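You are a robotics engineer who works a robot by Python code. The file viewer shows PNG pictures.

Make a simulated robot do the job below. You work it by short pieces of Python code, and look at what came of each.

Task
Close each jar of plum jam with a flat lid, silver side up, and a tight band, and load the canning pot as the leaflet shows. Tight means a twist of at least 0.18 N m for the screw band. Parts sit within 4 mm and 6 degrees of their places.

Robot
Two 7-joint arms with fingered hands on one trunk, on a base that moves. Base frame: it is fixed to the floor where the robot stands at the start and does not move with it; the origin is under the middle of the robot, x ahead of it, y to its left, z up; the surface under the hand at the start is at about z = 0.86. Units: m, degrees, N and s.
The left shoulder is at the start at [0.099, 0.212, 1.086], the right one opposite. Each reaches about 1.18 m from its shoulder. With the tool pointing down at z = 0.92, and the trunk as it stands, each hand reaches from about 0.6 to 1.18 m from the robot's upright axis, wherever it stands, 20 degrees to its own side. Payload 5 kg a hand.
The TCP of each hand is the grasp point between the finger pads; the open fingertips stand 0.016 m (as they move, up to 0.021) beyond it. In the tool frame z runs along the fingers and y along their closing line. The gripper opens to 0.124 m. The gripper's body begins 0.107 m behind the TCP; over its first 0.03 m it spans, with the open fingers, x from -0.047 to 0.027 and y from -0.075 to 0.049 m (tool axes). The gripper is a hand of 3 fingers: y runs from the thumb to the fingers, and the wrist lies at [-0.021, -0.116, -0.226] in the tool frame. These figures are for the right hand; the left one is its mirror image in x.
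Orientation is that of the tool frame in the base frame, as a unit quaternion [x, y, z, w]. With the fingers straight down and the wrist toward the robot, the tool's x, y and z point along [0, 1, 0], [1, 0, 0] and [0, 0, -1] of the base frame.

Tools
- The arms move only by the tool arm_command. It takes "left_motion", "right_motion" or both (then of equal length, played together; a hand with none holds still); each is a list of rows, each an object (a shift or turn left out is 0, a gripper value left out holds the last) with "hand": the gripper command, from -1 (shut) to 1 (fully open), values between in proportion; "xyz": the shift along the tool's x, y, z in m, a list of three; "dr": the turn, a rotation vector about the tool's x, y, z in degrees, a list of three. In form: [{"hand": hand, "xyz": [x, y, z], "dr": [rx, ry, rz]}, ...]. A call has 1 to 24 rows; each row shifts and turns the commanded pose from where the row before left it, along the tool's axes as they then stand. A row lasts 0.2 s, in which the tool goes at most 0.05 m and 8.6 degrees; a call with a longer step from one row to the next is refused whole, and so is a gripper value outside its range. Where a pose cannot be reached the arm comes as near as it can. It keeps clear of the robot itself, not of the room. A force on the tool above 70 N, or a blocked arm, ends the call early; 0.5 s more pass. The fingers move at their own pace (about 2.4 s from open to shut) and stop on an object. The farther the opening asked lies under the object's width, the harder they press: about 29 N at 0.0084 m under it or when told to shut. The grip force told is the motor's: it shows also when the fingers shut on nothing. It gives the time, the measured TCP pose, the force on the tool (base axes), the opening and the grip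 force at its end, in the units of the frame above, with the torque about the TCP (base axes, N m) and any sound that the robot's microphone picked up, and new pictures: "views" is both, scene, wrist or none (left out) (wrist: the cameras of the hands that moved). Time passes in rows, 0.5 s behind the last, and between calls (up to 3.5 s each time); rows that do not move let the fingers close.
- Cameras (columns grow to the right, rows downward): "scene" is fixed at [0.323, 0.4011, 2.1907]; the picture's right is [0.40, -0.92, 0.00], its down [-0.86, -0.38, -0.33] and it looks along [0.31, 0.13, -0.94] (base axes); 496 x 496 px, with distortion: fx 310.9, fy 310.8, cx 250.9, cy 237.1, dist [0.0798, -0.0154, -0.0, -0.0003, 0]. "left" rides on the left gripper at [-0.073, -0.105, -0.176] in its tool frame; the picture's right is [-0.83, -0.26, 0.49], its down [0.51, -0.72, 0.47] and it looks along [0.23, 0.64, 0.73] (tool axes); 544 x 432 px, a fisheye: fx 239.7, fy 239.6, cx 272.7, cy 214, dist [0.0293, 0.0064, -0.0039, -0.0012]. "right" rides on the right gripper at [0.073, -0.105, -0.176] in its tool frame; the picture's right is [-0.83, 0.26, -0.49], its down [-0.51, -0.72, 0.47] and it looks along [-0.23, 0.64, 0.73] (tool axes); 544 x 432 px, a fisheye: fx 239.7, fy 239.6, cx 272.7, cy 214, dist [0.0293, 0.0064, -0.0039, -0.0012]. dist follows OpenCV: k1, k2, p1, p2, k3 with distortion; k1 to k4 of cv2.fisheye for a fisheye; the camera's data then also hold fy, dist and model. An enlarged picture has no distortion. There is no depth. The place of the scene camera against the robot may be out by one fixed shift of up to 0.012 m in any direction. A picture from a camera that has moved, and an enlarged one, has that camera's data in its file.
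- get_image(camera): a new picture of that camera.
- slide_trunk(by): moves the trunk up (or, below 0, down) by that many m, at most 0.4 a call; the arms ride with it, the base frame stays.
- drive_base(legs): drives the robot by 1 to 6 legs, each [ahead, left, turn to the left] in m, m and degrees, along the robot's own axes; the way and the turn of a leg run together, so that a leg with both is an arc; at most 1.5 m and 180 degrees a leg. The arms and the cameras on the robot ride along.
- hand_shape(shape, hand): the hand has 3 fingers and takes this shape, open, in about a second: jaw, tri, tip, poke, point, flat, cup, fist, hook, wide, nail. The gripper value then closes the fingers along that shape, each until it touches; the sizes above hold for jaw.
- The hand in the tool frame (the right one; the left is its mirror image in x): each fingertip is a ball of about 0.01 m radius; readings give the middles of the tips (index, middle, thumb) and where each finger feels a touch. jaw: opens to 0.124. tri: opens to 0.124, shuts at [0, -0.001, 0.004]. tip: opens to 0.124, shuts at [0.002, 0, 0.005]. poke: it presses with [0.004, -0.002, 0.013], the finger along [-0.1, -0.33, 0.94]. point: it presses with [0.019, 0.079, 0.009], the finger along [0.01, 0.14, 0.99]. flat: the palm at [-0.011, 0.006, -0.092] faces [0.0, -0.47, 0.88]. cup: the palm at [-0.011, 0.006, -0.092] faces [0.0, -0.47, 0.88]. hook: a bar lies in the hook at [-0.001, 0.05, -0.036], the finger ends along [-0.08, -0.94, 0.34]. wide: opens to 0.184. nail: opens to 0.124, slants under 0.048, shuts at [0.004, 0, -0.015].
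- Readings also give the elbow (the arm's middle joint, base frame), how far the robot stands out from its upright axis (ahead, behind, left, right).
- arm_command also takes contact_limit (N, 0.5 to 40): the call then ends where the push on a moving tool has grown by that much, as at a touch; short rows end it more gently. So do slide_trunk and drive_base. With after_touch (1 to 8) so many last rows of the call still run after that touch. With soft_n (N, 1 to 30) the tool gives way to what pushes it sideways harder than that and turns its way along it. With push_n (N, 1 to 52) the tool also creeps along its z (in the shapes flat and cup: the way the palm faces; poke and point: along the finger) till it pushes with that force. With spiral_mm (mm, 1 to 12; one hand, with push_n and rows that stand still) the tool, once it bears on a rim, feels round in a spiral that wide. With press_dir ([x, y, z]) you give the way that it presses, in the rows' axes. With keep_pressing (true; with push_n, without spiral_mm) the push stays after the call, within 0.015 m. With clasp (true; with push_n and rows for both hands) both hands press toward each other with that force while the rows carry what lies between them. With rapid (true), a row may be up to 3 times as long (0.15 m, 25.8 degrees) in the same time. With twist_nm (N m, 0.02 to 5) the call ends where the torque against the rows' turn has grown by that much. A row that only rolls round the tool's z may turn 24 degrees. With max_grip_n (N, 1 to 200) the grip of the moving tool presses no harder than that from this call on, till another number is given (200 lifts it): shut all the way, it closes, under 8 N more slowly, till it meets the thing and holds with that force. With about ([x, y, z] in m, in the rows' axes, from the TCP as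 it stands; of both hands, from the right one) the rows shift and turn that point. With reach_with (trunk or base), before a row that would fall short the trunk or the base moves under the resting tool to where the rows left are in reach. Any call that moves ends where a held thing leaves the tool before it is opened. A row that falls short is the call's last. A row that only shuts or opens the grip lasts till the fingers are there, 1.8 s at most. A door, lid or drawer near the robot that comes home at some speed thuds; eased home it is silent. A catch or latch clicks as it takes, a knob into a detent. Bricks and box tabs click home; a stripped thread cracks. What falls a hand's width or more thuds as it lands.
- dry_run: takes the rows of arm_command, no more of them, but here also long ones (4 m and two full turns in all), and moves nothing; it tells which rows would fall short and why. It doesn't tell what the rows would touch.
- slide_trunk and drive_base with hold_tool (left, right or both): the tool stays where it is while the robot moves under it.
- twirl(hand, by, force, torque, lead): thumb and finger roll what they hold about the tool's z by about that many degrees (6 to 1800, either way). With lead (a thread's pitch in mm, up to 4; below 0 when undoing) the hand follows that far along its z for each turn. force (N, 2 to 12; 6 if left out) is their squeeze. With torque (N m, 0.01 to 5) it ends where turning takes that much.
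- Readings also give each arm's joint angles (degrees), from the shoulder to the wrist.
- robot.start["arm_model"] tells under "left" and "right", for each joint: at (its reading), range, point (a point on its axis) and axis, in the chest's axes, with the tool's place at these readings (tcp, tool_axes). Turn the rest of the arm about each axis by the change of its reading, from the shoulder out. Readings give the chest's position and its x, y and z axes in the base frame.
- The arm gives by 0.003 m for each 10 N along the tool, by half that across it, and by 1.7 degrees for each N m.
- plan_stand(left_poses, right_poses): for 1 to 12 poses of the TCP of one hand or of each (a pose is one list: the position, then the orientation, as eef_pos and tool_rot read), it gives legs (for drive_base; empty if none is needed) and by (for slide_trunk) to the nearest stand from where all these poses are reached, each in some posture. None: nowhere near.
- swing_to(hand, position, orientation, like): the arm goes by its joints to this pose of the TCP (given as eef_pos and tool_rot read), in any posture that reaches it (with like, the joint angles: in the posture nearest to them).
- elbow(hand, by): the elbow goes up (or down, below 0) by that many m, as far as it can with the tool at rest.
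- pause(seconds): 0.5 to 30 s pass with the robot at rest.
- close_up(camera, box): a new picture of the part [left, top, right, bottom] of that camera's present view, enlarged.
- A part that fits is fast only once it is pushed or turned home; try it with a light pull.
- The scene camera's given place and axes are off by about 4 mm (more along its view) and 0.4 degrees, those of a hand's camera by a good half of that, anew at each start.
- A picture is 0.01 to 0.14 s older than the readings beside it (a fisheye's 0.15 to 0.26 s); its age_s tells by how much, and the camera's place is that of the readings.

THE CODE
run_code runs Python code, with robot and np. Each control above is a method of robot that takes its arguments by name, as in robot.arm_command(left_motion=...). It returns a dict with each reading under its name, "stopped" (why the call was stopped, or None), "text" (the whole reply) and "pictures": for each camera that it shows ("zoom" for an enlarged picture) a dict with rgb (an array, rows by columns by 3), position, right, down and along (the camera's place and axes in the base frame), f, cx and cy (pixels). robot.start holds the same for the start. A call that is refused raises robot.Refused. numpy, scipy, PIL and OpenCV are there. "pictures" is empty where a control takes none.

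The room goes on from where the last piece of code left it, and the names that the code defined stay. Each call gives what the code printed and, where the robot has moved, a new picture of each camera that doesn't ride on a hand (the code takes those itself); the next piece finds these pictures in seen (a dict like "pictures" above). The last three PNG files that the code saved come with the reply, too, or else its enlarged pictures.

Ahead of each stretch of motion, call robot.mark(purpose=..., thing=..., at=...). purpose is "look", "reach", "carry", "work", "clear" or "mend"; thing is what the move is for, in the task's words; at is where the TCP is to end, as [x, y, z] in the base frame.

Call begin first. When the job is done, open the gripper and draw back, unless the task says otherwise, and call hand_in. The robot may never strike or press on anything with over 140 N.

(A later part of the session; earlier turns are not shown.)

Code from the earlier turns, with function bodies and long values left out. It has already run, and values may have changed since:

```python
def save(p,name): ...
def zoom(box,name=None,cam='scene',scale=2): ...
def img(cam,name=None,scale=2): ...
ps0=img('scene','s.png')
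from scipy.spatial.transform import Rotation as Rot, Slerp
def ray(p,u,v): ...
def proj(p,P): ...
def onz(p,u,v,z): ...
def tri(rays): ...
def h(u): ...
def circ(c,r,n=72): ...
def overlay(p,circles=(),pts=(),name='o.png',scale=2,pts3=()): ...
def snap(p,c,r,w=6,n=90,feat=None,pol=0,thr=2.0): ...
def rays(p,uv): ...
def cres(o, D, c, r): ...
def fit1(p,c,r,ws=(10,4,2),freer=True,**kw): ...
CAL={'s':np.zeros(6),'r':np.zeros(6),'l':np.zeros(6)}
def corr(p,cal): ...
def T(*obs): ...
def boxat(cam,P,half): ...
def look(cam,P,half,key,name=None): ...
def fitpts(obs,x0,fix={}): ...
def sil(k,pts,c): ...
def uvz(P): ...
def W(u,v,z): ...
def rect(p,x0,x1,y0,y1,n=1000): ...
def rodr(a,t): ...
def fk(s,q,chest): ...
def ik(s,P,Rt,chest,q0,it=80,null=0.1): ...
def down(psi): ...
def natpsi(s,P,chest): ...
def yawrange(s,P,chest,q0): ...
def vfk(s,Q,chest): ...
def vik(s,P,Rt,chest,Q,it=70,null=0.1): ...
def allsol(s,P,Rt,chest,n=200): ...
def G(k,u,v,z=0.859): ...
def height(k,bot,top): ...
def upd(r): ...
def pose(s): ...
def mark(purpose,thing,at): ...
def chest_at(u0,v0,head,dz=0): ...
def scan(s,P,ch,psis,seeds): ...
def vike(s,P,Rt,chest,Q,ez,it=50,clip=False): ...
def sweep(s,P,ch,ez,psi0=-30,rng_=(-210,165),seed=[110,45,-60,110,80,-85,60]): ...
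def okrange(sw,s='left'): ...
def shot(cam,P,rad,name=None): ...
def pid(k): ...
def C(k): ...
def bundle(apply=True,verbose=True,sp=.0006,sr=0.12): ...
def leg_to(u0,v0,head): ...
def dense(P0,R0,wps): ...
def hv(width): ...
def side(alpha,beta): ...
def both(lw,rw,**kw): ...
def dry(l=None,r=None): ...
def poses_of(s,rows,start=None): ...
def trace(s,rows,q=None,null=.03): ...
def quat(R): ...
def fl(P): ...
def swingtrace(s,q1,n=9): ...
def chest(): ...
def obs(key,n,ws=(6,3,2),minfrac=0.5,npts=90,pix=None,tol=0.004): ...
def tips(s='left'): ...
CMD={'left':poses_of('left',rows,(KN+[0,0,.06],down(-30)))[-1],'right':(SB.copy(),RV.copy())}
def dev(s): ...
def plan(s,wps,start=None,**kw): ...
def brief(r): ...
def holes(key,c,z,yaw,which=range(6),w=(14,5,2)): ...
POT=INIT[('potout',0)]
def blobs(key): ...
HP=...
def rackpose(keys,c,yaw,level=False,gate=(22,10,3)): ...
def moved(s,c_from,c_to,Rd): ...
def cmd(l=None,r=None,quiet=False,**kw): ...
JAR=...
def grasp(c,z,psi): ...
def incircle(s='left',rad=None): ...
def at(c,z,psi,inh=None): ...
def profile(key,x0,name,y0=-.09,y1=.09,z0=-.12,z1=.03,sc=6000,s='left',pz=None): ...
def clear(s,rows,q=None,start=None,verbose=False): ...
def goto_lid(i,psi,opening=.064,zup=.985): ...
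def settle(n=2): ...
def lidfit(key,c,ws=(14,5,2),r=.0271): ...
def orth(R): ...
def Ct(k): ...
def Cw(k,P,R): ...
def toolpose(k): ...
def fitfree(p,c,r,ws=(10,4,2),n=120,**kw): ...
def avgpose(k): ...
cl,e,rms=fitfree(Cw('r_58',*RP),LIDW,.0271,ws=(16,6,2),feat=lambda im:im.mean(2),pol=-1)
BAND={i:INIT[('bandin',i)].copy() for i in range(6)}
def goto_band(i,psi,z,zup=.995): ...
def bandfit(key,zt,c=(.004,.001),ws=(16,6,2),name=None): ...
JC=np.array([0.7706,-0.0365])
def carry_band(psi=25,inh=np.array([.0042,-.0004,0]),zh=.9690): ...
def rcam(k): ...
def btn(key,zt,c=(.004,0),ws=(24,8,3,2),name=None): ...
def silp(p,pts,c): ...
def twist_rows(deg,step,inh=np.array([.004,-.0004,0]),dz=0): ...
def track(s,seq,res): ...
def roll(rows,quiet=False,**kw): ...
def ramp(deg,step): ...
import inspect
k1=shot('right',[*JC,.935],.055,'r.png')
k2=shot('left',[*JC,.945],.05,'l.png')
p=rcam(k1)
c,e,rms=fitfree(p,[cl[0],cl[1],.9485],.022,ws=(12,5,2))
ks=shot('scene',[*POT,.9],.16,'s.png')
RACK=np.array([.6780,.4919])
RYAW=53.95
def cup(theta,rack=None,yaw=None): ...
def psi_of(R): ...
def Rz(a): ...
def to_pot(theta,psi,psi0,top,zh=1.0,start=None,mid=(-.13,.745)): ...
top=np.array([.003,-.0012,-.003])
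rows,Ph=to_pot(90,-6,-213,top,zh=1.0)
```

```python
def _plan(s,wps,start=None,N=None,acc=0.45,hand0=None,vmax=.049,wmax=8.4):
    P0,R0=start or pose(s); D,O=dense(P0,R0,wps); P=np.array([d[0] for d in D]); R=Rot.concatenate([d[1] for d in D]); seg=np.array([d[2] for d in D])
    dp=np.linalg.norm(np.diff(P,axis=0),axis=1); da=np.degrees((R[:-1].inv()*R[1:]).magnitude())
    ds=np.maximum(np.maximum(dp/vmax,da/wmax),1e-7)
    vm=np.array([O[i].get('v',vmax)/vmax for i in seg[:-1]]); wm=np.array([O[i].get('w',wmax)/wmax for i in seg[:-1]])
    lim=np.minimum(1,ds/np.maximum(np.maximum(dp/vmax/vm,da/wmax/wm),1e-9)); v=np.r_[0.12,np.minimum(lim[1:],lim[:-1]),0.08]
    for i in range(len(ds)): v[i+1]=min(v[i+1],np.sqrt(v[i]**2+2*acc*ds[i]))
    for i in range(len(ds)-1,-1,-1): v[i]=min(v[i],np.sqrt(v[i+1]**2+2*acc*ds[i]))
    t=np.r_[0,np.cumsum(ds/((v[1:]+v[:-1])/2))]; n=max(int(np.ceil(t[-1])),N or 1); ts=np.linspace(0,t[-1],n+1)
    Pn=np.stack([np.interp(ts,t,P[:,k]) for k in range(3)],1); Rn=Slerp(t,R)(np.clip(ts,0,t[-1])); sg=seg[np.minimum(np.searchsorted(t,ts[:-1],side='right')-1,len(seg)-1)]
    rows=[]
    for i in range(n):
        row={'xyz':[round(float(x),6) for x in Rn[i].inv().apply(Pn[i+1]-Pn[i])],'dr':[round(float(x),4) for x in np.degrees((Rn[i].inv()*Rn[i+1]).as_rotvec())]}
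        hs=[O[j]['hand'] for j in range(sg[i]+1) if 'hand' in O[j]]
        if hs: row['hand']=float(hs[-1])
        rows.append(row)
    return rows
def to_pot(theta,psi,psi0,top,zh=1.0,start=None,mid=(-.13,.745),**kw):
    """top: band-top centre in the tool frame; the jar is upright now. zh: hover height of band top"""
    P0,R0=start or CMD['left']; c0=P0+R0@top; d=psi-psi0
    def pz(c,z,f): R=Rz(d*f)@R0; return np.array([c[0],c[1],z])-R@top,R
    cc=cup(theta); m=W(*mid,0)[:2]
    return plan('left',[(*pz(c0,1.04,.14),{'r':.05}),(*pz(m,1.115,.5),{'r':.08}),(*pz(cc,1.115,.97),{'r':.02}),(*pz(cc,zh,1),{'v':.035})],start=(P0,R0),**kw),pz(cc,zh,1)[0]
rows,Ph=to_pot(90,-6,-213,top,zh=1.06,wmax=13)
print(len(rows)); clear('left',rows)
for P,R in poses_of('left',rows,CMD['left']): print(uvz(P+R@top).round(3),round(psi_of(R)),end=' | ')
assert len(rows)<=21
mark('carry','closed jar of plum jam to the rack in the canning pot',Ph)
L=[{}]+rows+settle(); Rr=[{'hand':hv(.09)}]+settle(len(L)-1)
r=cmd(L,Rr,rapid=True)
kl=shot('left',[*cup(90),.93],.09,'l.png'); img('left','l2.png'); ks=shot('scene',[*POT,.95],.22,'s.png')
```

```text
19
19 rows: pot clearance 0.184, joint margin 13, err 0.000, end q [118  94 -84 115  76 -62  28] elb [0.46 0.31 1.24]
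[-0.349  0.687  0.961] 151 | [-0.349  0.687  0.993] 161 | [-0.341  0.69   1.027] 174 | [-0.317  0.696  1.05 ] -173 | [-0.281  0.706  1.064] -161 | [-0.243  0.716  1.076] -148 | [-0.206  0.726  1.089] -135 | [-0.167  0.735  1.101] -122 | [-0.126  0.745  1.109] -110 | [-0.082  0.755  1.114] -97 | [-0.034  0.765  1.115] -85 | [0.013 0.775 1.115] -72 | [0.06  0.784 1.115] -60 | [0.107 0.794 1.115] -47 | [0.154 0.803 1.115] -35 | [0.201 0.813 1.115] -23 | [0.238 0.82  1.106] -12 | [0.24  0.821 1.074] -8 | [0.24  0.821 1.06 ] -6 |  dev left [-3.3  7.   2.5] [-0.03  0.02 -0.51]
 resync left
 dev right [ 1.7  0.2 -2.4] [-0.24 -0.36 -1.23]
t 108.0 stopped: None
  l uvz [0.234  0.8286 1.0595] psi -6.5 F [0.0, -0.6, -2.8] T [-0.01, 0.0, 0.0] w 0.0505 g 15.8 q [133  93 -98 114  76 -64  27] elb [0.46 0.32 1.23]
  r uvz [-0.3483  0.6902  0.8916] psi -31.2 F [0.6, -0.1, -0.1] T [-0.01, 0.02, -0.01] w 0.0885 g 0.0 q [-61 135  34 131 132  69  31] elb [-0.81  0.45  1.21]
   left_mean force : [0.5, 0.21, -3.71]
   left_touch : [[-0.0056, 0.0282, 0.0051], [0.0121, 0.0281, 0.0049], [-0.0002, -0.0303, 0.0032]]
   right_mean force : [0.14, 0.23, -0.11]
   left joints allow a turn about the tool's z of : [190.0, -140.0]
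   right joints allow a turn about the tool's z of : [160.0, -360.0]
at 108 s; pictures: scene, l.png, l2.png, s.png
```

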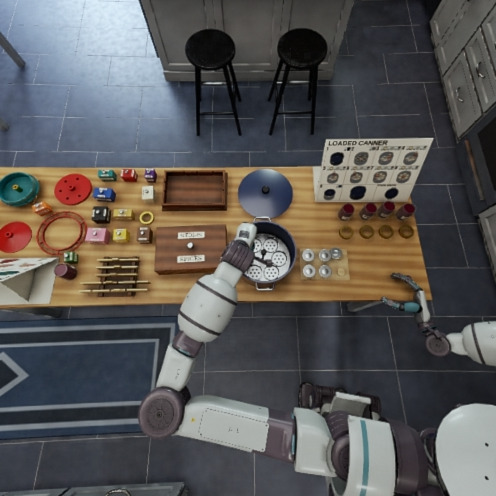

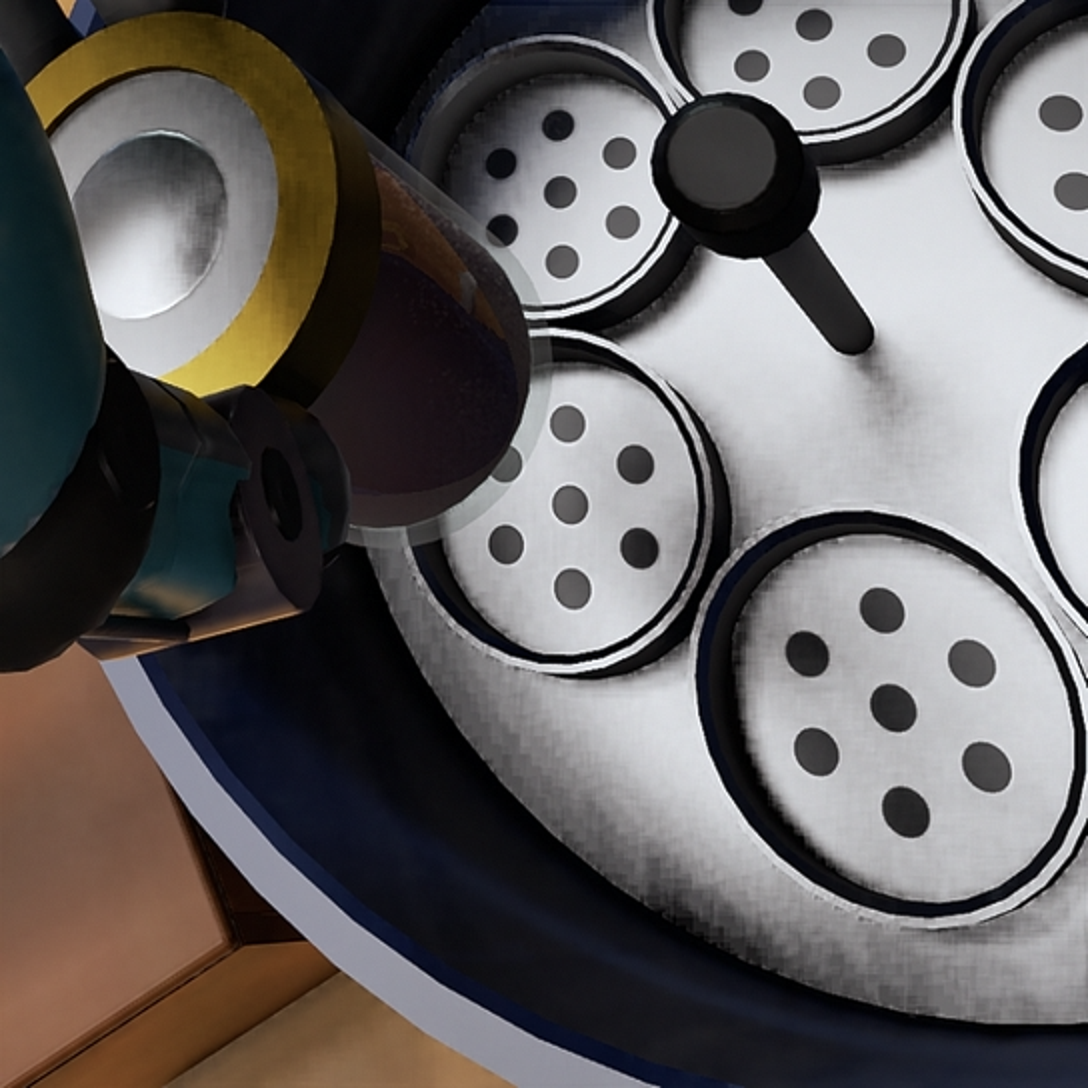

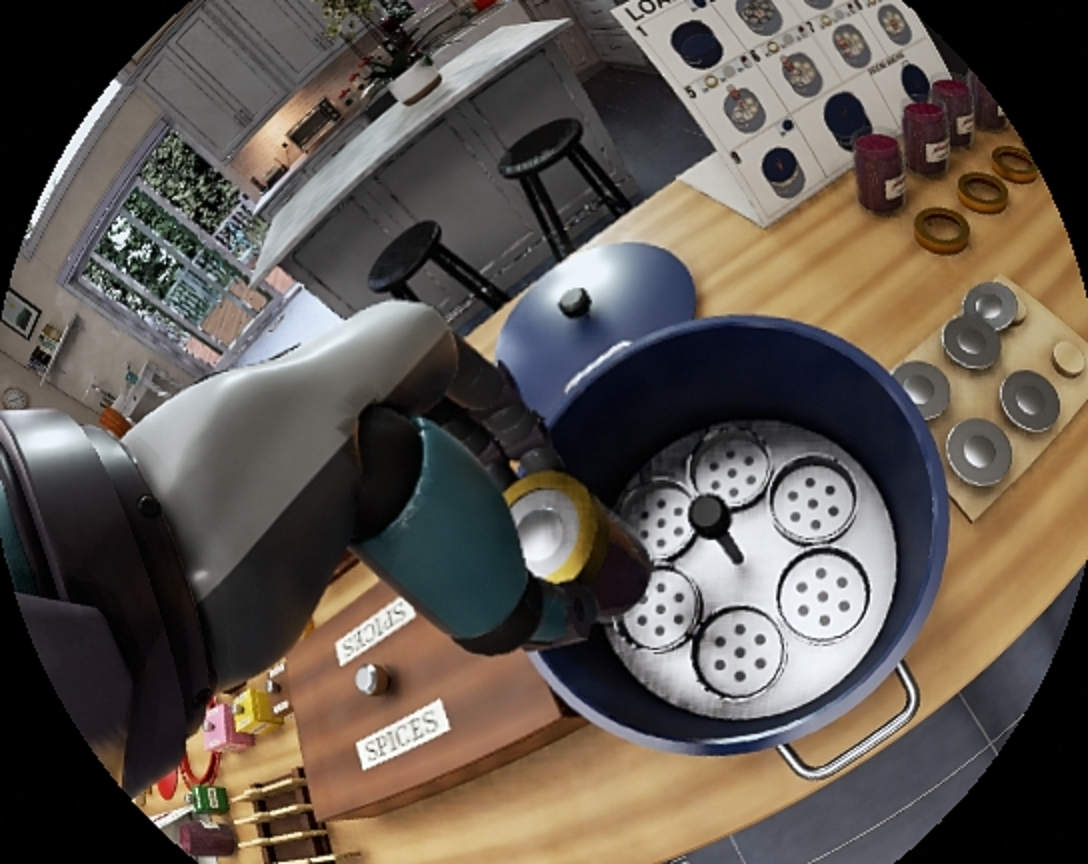

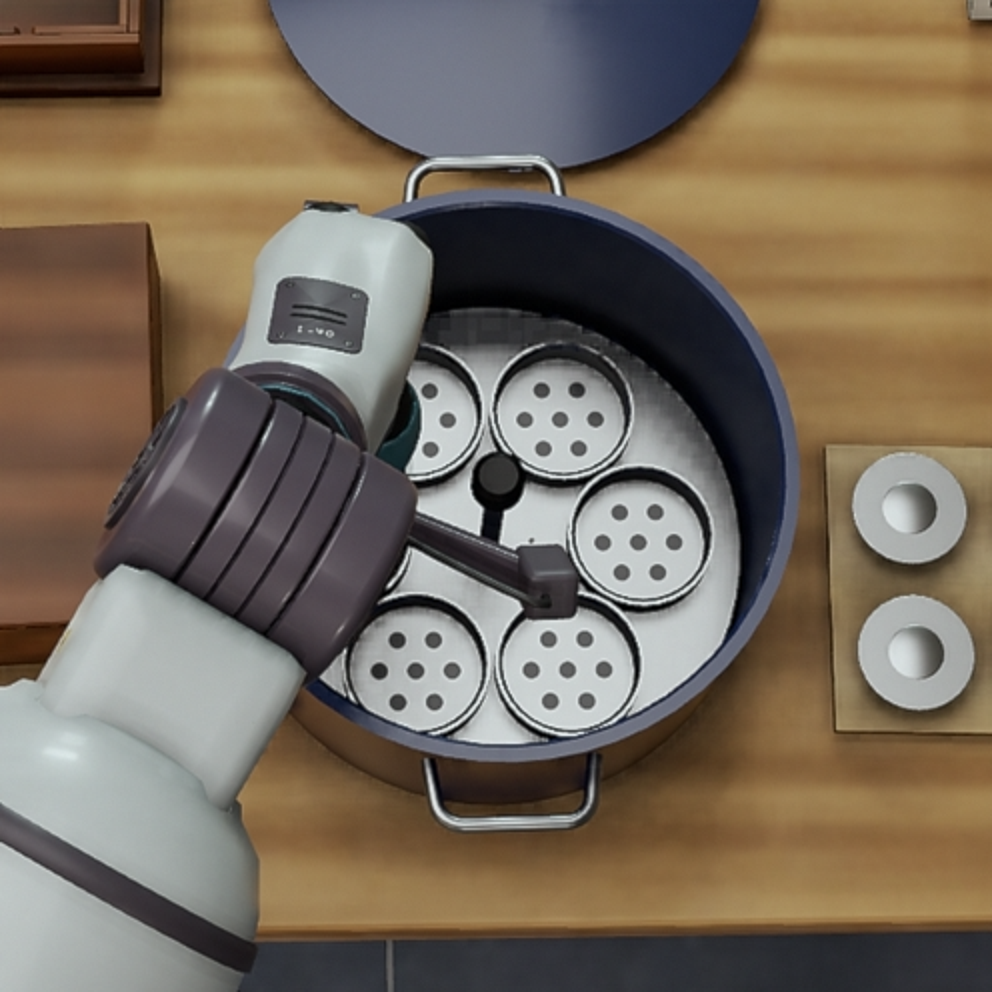

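```python
CMD['right']=pose('right')
kr=shot('left',[*RACK,.874],.115)
x=rackpose([kr],[*RACK,.874],54,level=True,gate=(22,8,3)); x=rackpose([kr],x[:3],x[5],level=False,gate=(4,3,3))
P,R=avgpose(kr); print(P,psi_of(R),R[:,2])
kj=shot('left',P+R@[0,0,.045],.065,'l.png')
bandfit(kj,-.003,c=(.003,-.001),ws=(8,4,2))
p=Ct(kj)
cb,r_,e,rms=fit1(p,[.002,-.001,.084],.0295,ws=(10,5,2),freer=False,n=160); print('foot',cb,len(e),rms)
overlay(p,[(cb,.0295),(np.array([.003,-.0012,-.003]),.0305)],pts=e,name='l2.png')
```

```text
['l_76'] rack [0.6781 0.4928 0.8739] tilt [0. 0.] yaw 53.87 n [40] rms 0.29
['l_76'] rack [0.6784 0.4929 0.8729] tilt [ 0.28 -0.2 ] yaw 53.89 n [40] rms 0.13
[0.6584 0.5544 1.0588] -6.499027796778618 [-0.005   0.0144 -0.9999]
l_77 band inner [ 3.3 -1.8 -3. ] 66 0.37 outer [ 3.5 -1.6 -3. ] 60 0.43
foot [ 0.0018 -0.0013  0.084 ] 87 0.47183510048430877
at 108 s; pictures: l.png, l2.png
```

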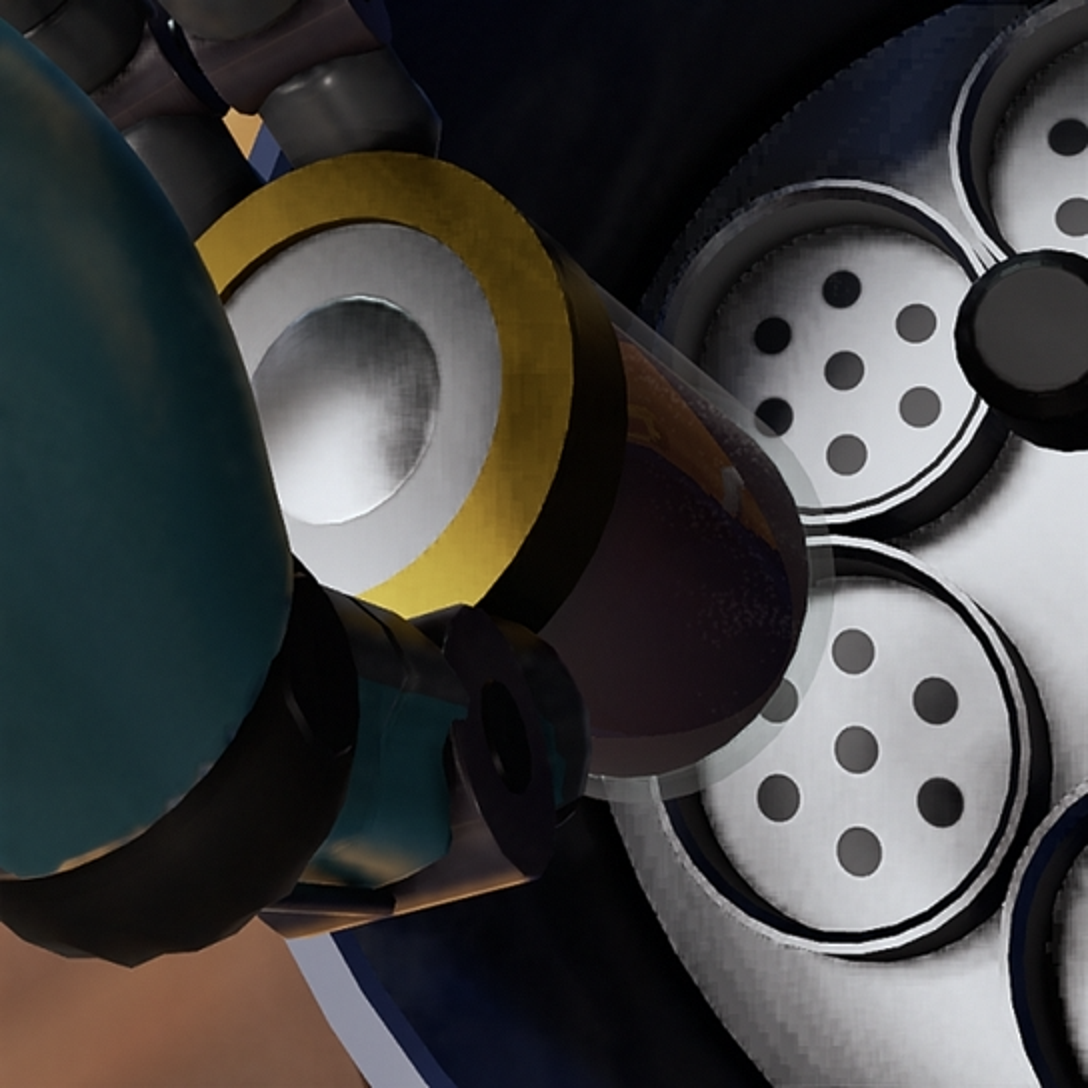

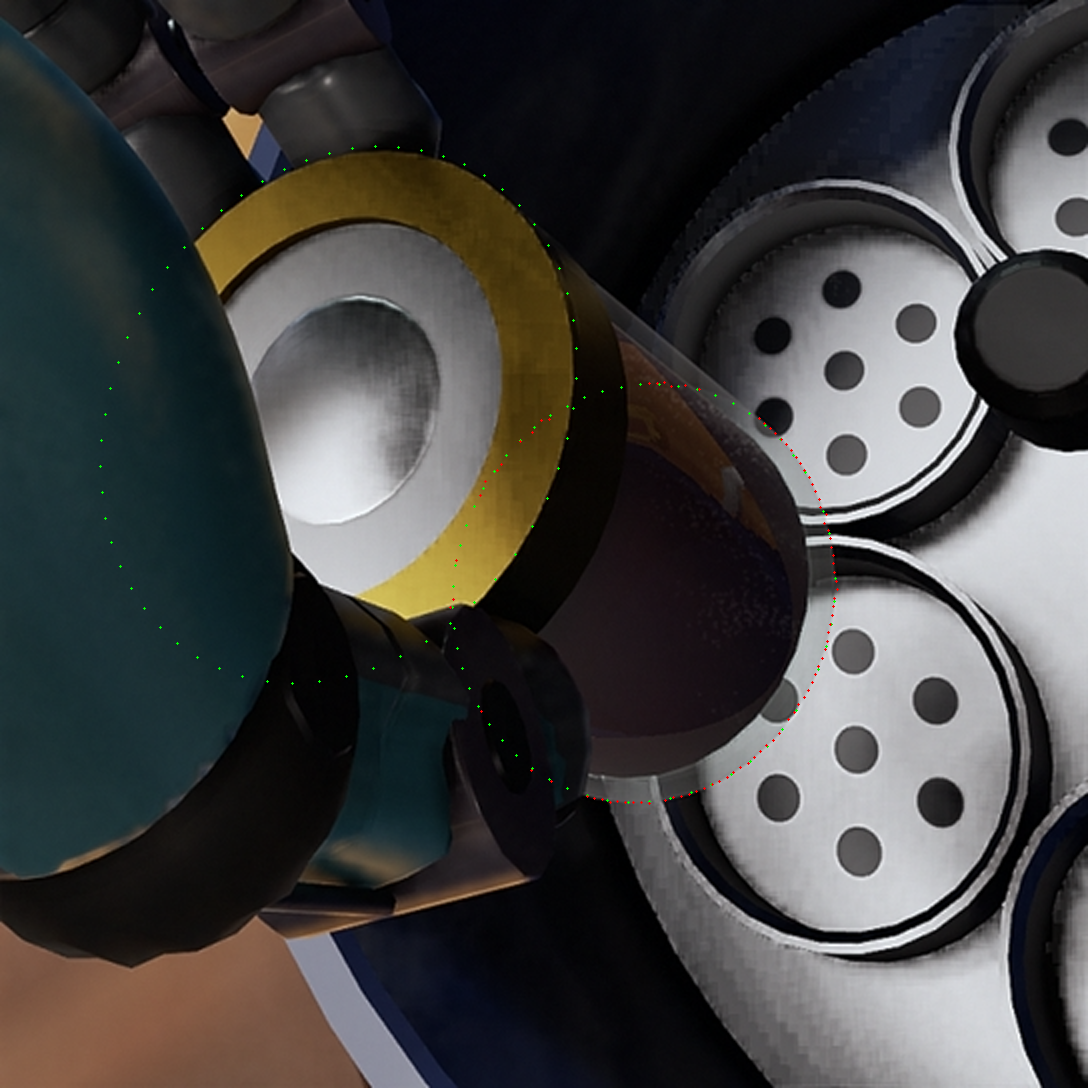

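```python
def cupvec(theta,x=None):
    kr=shot('left',[*RACK,.874],.115)
    x=rackpose([kr],[*RACK,.874],RYAW,level=True,gate=(22,8,3)); x=rackpose([kr],x[:3],x[5],level=False,gate=(4,3,3))
    P,R=toolpose(kr); Rr=Rot.from_rotvec(np.radians([x[3],x[4],0])).as_matrix(); a=np.radians(x[5]+theta-30)
    c=x[:3]+Rr@np.array([.0711*np.cos(a),.0711*np.sin(a),0])
    return R.T@(c-P),-R.T@Rr[:,2],x
def foot(name=None,c0=(.002,-.001),zt=-.003):
    P,R=pose('left'); kj=shot('left',P+R@[0,0,.045],.065); p=Ct(kj)
    t,_=bandfit(kj,zt,c=(.003,-.001),ws=(14,5,2))
    cb,r_,e,rms=fit1(p,[c0[0],c0[1],zt+.087],.0295,ws=(10,5,2),freer=False,n=160); print('foot',(cb*1000).round(1),len(e),round(rms,2))
    if name: overlay(p,[(cb,.0295),(t,.0305)],pts=e,name=name)
    return t,cb
cv_,nv,x=cupvec(90); print('cup in tool',cv_,nv)
ft=np.array([.0018,-.0012,.085]); d=cv_-ft; print(d, 'along',d@nv,'lateral',d-(d@nv)*nv)
P0,R0=CMD['left']; Pe=P0+R0@d; print(Pe); up=-R0@nv
mark('carry','closed jar of plum jam into its cup in the rack',Pe)
rows=plan('left',[(Pe+up*.045,R0,{'v':.025})])
r=cmd(rows+settle(),quiet=True)
cv_,nv,x=cupvec(90); d=cv_-ft; print(d, 'along',d@nv,'lateral',d-(d@nv)*nv)
brief(r); img('left','l.png')
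```

```text
['l_78'] rack [0.6781 0.4928 0.8739] tilt [0. 0.] yaw 53.87 n [40] rms 0.29
['l_78'] rack [0.6784 0.4929 0.8729] tilt [ 0.28 -0.2 ] yaw 53.89 n [40] rms 0.13
cup in tool [ 0.0028 -0.0069  0.1852] [-0.0126  0.0049  0.9999]
[ 0.001  -0.0057  0.1002] along 0.10012527716668944 lateral [ 0.0023 -0.0062  0.0001]
[0.6527 0.5549 0.9594]
['l_79'] rack [0.6775 0.4923 0.8739] tilt [-0.  0.] yaw 53.89 n [33] rms 0.44
['l_79'] rack [0.6779 0.4924 0.8725] tilt [ 0.08 -0.05] yaw 53.9 n [33] rms 0.13
[-0.0005  0.0021  0.0438] along 0.043844670175733194 lateral [ 0.0001  0.0019 -0.    ]
t 109.3 stopped: None
  l uvz [0.2376 0.8212 1.0027] psi -6.6 F [0.1, 0.1, -2.9] T [-0.01, 0.0, 0.01] w 0.0503 g 15.1 q [ 128   95 -100  115   72  -58   28] elb [0.46 0.31 1.23]
  r uvz [-0.3482  0.6904  0.8914] psi -31.2 F [0.1, -0.5, -0.2] T [0.03, 0.01, 0.02] w 0.0885 g 0.1 q [-61 135  34 131 132  69  31] elb [-0.81  0.45  1.21]
   left_mean force : [0.35, 0.01, -3.36]
   left_touch : [[-0.0059, 0.0282, 0.0053], [0.012, 0.0263, 0.0057], [-0.0024, -0.0294, 0.0039]]
   right_mean force : [0.02, 0.17, 0.08]
   left joints allow a turn about the tool's z of : [190.0, -140.0]
at 109 s; pictures: scene, l.png
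```

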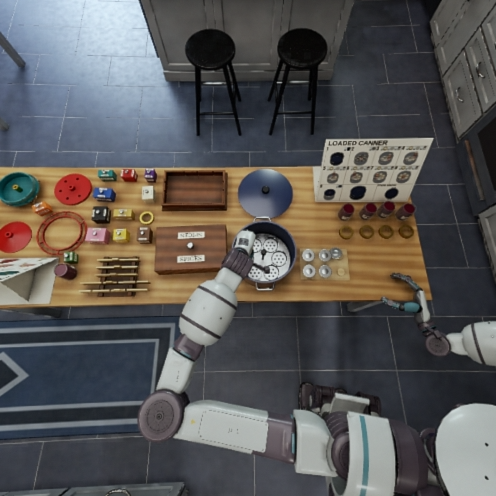

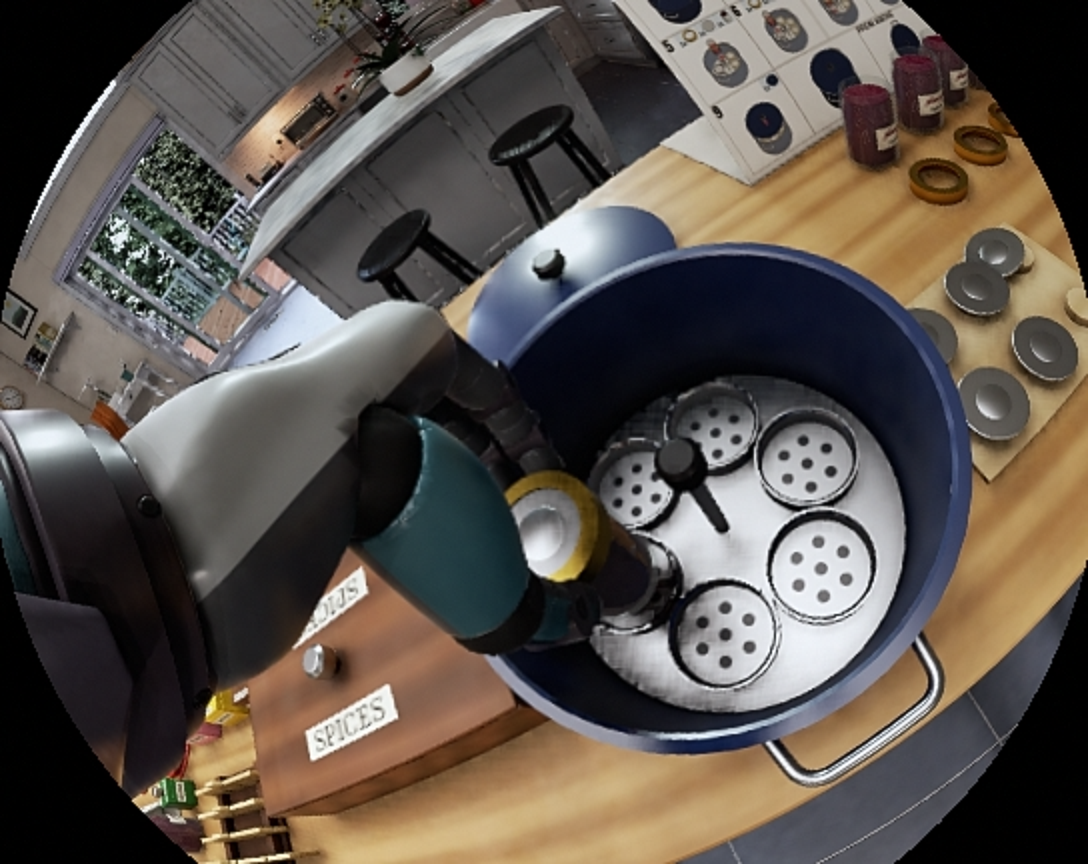

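```python
def seat(d,nv,lim=2.5,extra=.003):
    al=d@nv; lat=d-al*nv; n=int(np.ceil((al+extra-.004)/.005))
    rows=[{'xyz':fl(nv*.004+lat)}]+[{'xyz':fl(nv*(al+extra-.004)/n)} for _ in range(n)]
    z0=pose('left')[0][2]; r=cmd(rows,contact_limit=lim); print('sank',z0-pose('left')[0][2],'of',al); return r
r=seat(d,nv)
cv_,nv,x=cupvec(90); d=cv_-ft; print(d, 'along',d@nv,'lateral',d-(d@nv)*nv)
img('left','l.png'); ks=shot('scene',[*POT,.95],.18,'s.png')
```

```text
dev left [ 1.5 -1.6  0. ] [ 0.06  0.1  -0.16]
t 112.3 stopped: stopped in row 10 (left hand): the force on the tool changed by as much as was asked; the commanded pose now lies on the row's line, as far along as the tool got
  l uvz [0.2385 0.8235 0.9593] psi -6.6 F [-0.8, 0.0, -2.7] T [-0.01, -0.02, 0.0] w 0.0508 g 16.0 q [ 124   94 -102  114   69  -52   30] elb [0.46 0.31 1.22]
  r uvz [-0.3483  0.6902  0.8914] psi -31.2 F [-0.8, 0.6, 0.9] T [0.0, 0.03, 0.01] w 0.0885 g 0.1 q [-61 135  34 131 132  69  31] elb [-0.81  0.45  1.21]
   left_touch : [[-0.0061, 0.0282, 0.0041], [0.0133, 0.0281, 0.004], [-0.0005, -0.0299, 0.0033]]
   left joints allow a turn about the tool's z of : [190.0, -140.0]
   stopped in row 10 (left hand) : the force on the tool changed by as much as was asked; the commanded pose now lies on the row's line, as far along as the tool got
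sank 0.04339999999999988 of 0.043844670175733194
['l_80'] rack [0.6777 0.493  0.8739] tilt [-0.  0.] yaw 53.92 n [30] rms 0.36
['l_80'] rack [0.6779 0.493  0.8733] tilt [0.05 0.14] yaw 53.93 n [30] rms 0.22
[-0.0008 -0.0013 -0.0007] along -0.0006463826726597589 lateral [-0.0008 -0.0013 -0.    ]
at 112 s; pictures: scene, l.png, s.png
```

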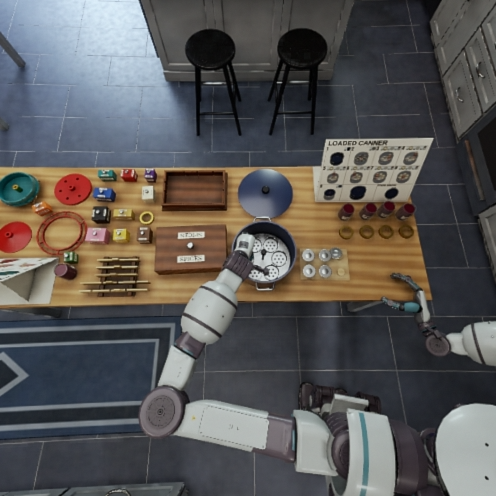

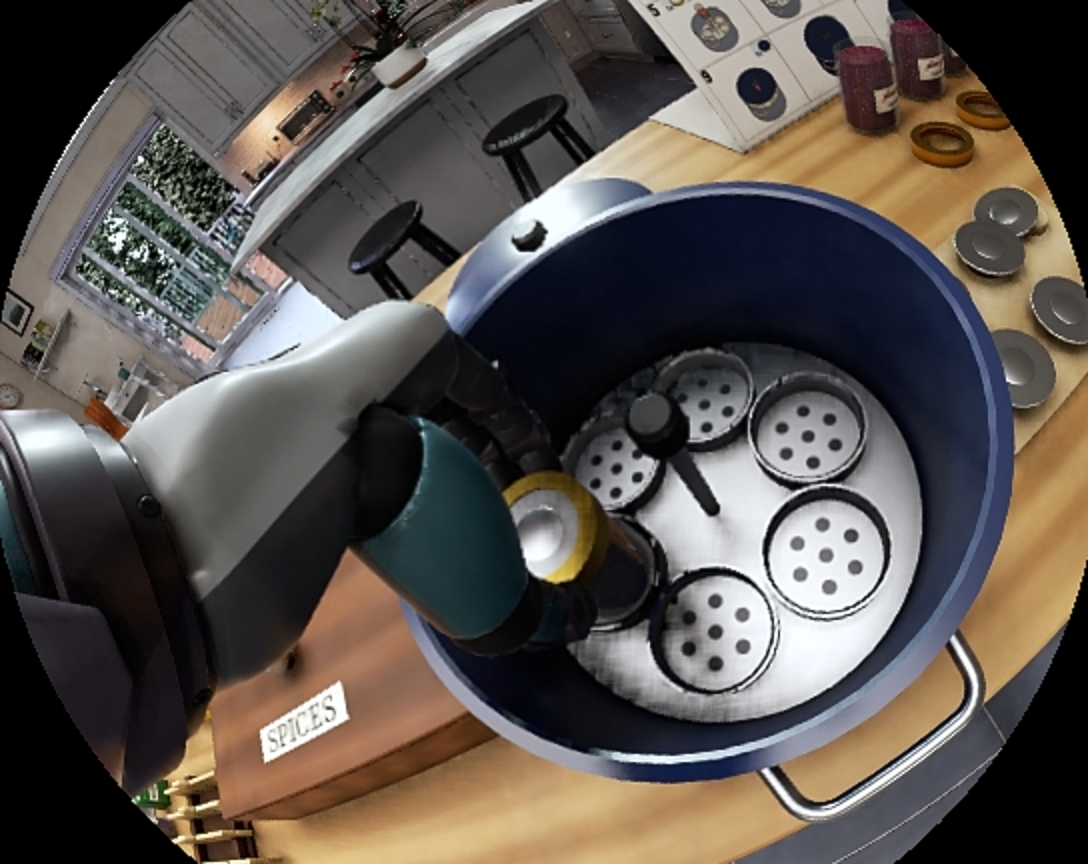

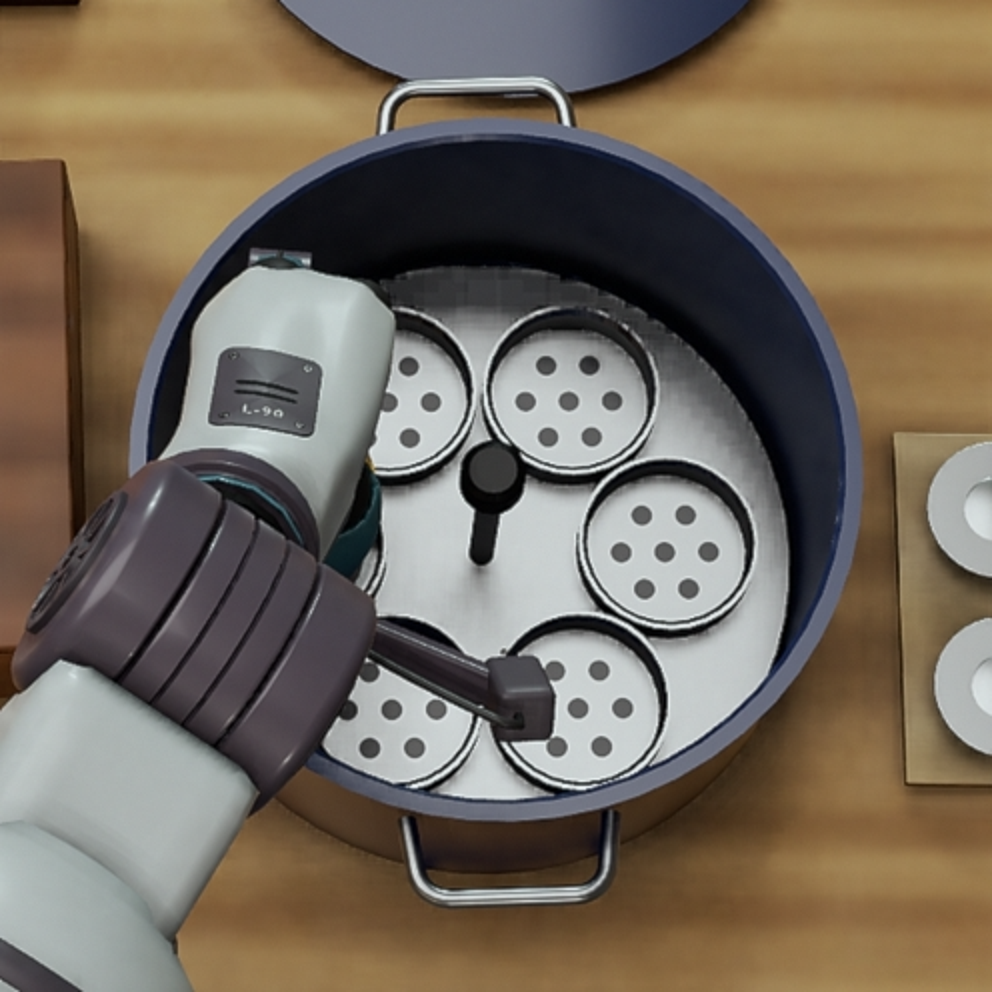

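```python
ps=corr(ps0,CAL['s'])
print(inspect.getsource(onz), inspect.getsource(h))
for u_,v_ in [(632,403),(700,403),(815,404)]:
    print(uvz(onz(ps,u_/2-.25,v_/2-.25,.86)).round(3))
for i in JAR: print(i,uvz(np.r_[JAR[i],0]).round(3),uvz(np.r_[BAND[i],0]).round(3))
kk=shot('left',[*JAR[2],.92],.2,'l.png'); k3=shot('scene',[*JAR[2],.9],.2,'s.png')
```

```text
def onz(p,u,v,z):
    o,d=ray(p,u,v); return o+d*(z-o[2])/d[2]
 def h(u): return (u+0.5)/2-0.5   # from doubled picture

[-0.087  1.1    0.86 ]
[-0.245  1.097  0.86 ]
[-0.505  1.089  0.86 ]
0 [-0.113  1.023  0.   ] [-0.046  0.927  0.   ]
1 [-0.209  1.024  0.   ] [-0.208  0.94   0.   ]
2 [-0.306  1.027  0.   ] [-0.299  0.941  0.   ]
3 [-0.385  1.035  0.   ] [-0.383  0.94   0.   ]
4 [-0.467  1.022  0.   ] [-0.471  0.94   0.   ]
at 112 s; pictures: l.png, s.png
```

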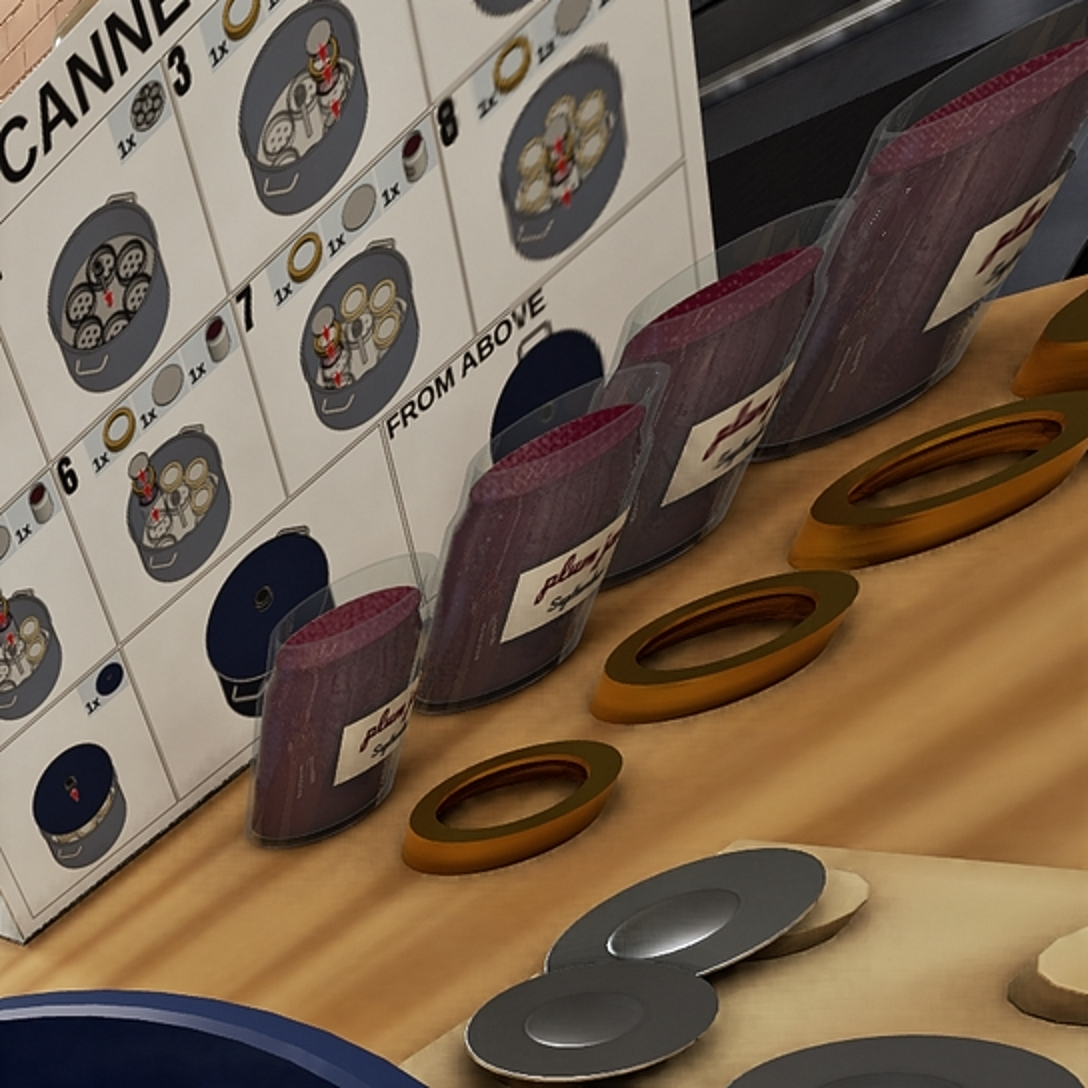

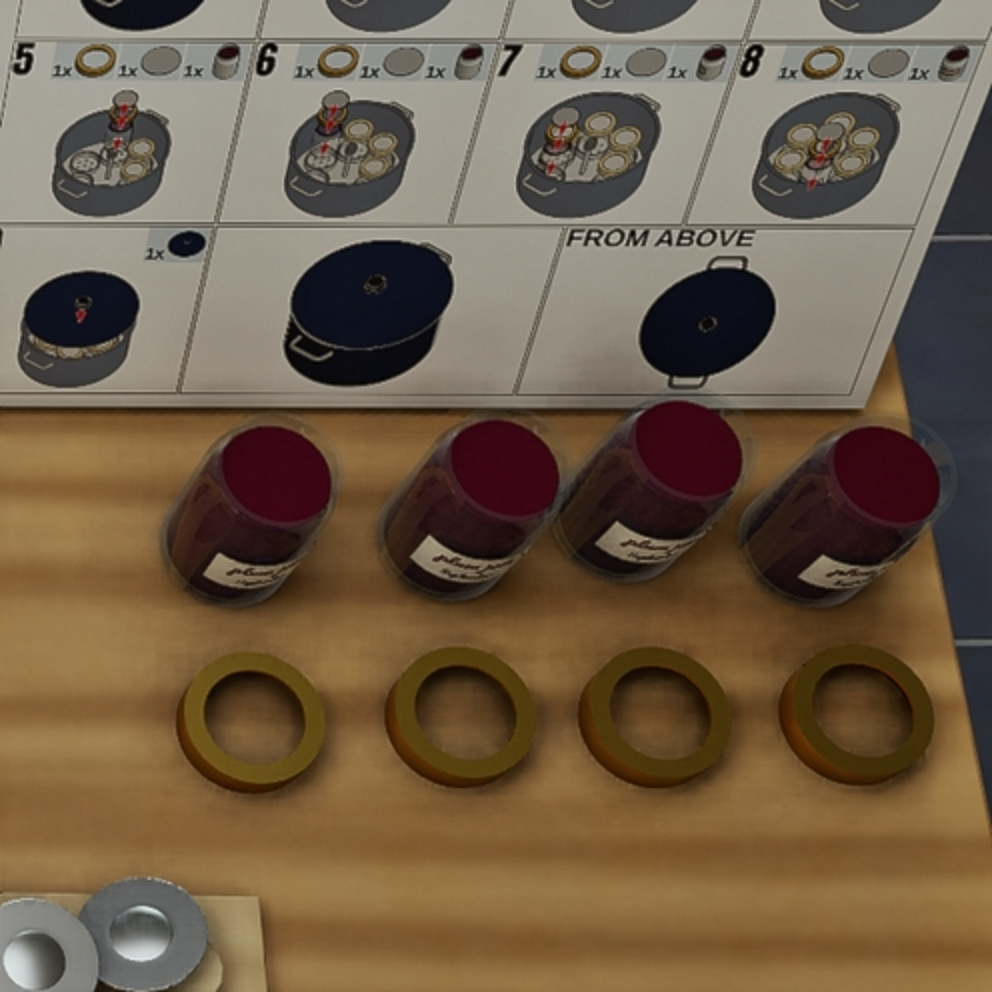

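```python
for z in (1.05,1.1,1.13,1.16,1.2):
    print(z,[uvz(onz(ps,u_/2-.25,v_/2-.25,z)).round(3) for u_,v_ in [(650,278),(867,276)]])
def goto_jar(i,psi,rel=.060,zup=1.05,c=None,psi0=None):
    P0,R0=CMD['left']; c=JAR[i]+[.0015,0] if c is None else c; Pg,Rg=at(c,.940,psi)
    rows=[{'hand':hv(rel)}]+plan('left',[(np.r_[P0[:2],zup-.03],R0,{'v':.04}),(np.r_[P0[:2],zup+.02],R0,{'r':.035}),(Pg+[0,0,.085],Rg,{'r':.05,'hand':hv(.078)}),(Pg+[0,0,.025],Rg,{'v':.03})])
    return rows,Pg
rows,Pg=goto_jar(1,-10)
clear('left',rows)
for (P,R),r_ in zip(poses_of('left',rows,CMD['left']),rows): print(uvz(P).round(3),round(psi_of(R)),round(r_.get('hand',9),2),end=' | ')
```

```text
1.05 [array([-0.103,  1.303,  1.05 ]), array([-0.555,  1.292,  1.05 ])]
1.1 [array([-0.089,  1.266,  1.1  ]), array([-0.52 ,  1.256,  1.1  ])]
1.13 [array([-0.08 ,  1.244,  1.13 ]), array([-0.5  ,  1.234,  1.13 ])]
1.16 [array([-0.071,  1.221,  1.16 ]), array([-0.479,  1.212,  1.16 ])]
1.2 [array([-0.06 ,  1.192,  1.2  ]), array([-0.451,  1.183,  1.2  ])]
17 rows: pot clearance 0.119, joint margin 29, err 0.000, end q [112  40 -87  90  55 -67  57] elb [0.19 0.66 1.2 ]
[0.237 0.825 0.959] -6 -0.03 | [0.237 0.825 0.975] -6 9 | [0.237 0.825 1.009] -6 9 | [0.236 0.825 1.052] -6 9 | [0.2   0.842 1.066] -7 9 | [0.157 0.86  1.062] -7 0.26 | [0.114 0.879 1.058] -7 0.26 | [0.072 0.898 1.053] -8 0.26 | [0.029 0.917 1.049] -8 0.26 | [-0.014  0.936  1.045] -8 0.26 | [-0.056  0.955  1.041] -9 0.26 | [-0.099  0.974  1.036] -9 0.26 | [-0.142  0.992  1.032] -9 0.26 | [-0.183  1.011  1.026] -10 0.26 | [-0.207  1.021  1.006] -10 0.26 | [-0.213  1.024  0.979] -10 0.26 | [-0.213  1.024  0.965] -10 0.26 |
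at 112 s; pictures: none, as the robot has not moved
```

```python
mark('reach','jar of plum jam',Pg)
r=cmd(rows+settle())
kj=shot('left',[*JAR[1],.925],.06,'l.png'); ks=shot('scene',[*POT,.95],.16,'s.png')
c,e,rms=fitfree(C(kj),[*JAR[1],.932],.0245,ws=(14,6,2)); print(c,len(e),rms)
c,r_,e,rms=fit1(C(kj),[*JAR[1],.9445],.027,ws=(10,5,2),freer=False); print(c,r_,len(e),rms); overlay(C(kj),[(c,.027)],pts=e,name='l2.png')
```

```text
dev left [ 0.2 -1.1 -2.3] [ 0.11  0.2  -0.08]
t 117.2 stopped: None
  l uvz [-0.2127  1.0229  0.9627] psi -10.1 F [0.4, 0.3, -0.8] T [0.01, 0.0, -0.01] w 0.0753 g 0.1 q [120  39 -98  90  60 -62  60] elb [0.19 0.67 1.24]
  r uvz [-0.3484  0.6902  0.8914] psi -31.2 F [0.2, -0.1, -0.1] T [-0.01, 0.0, 0.02] w 0.0885 g 0.1 q [-61 135  34 131 132  69  31] elb [-0.81  0.45  1.21]
   left_mean force : [0.15, -0.44, -0.52]
   right_mean force : [-0.11, -0.21, -0.06]
   left joints allow a turn about the tool's z of : [140.0, -150.0]
[1.0236 0.2345 0.931 ] 110 0.5027094596959131
[1.0188 0.2324 0.9445] 0.027 42 0.5754876749104642
at 117 s; pictures: scene, l.png, s.png, l2.png
```

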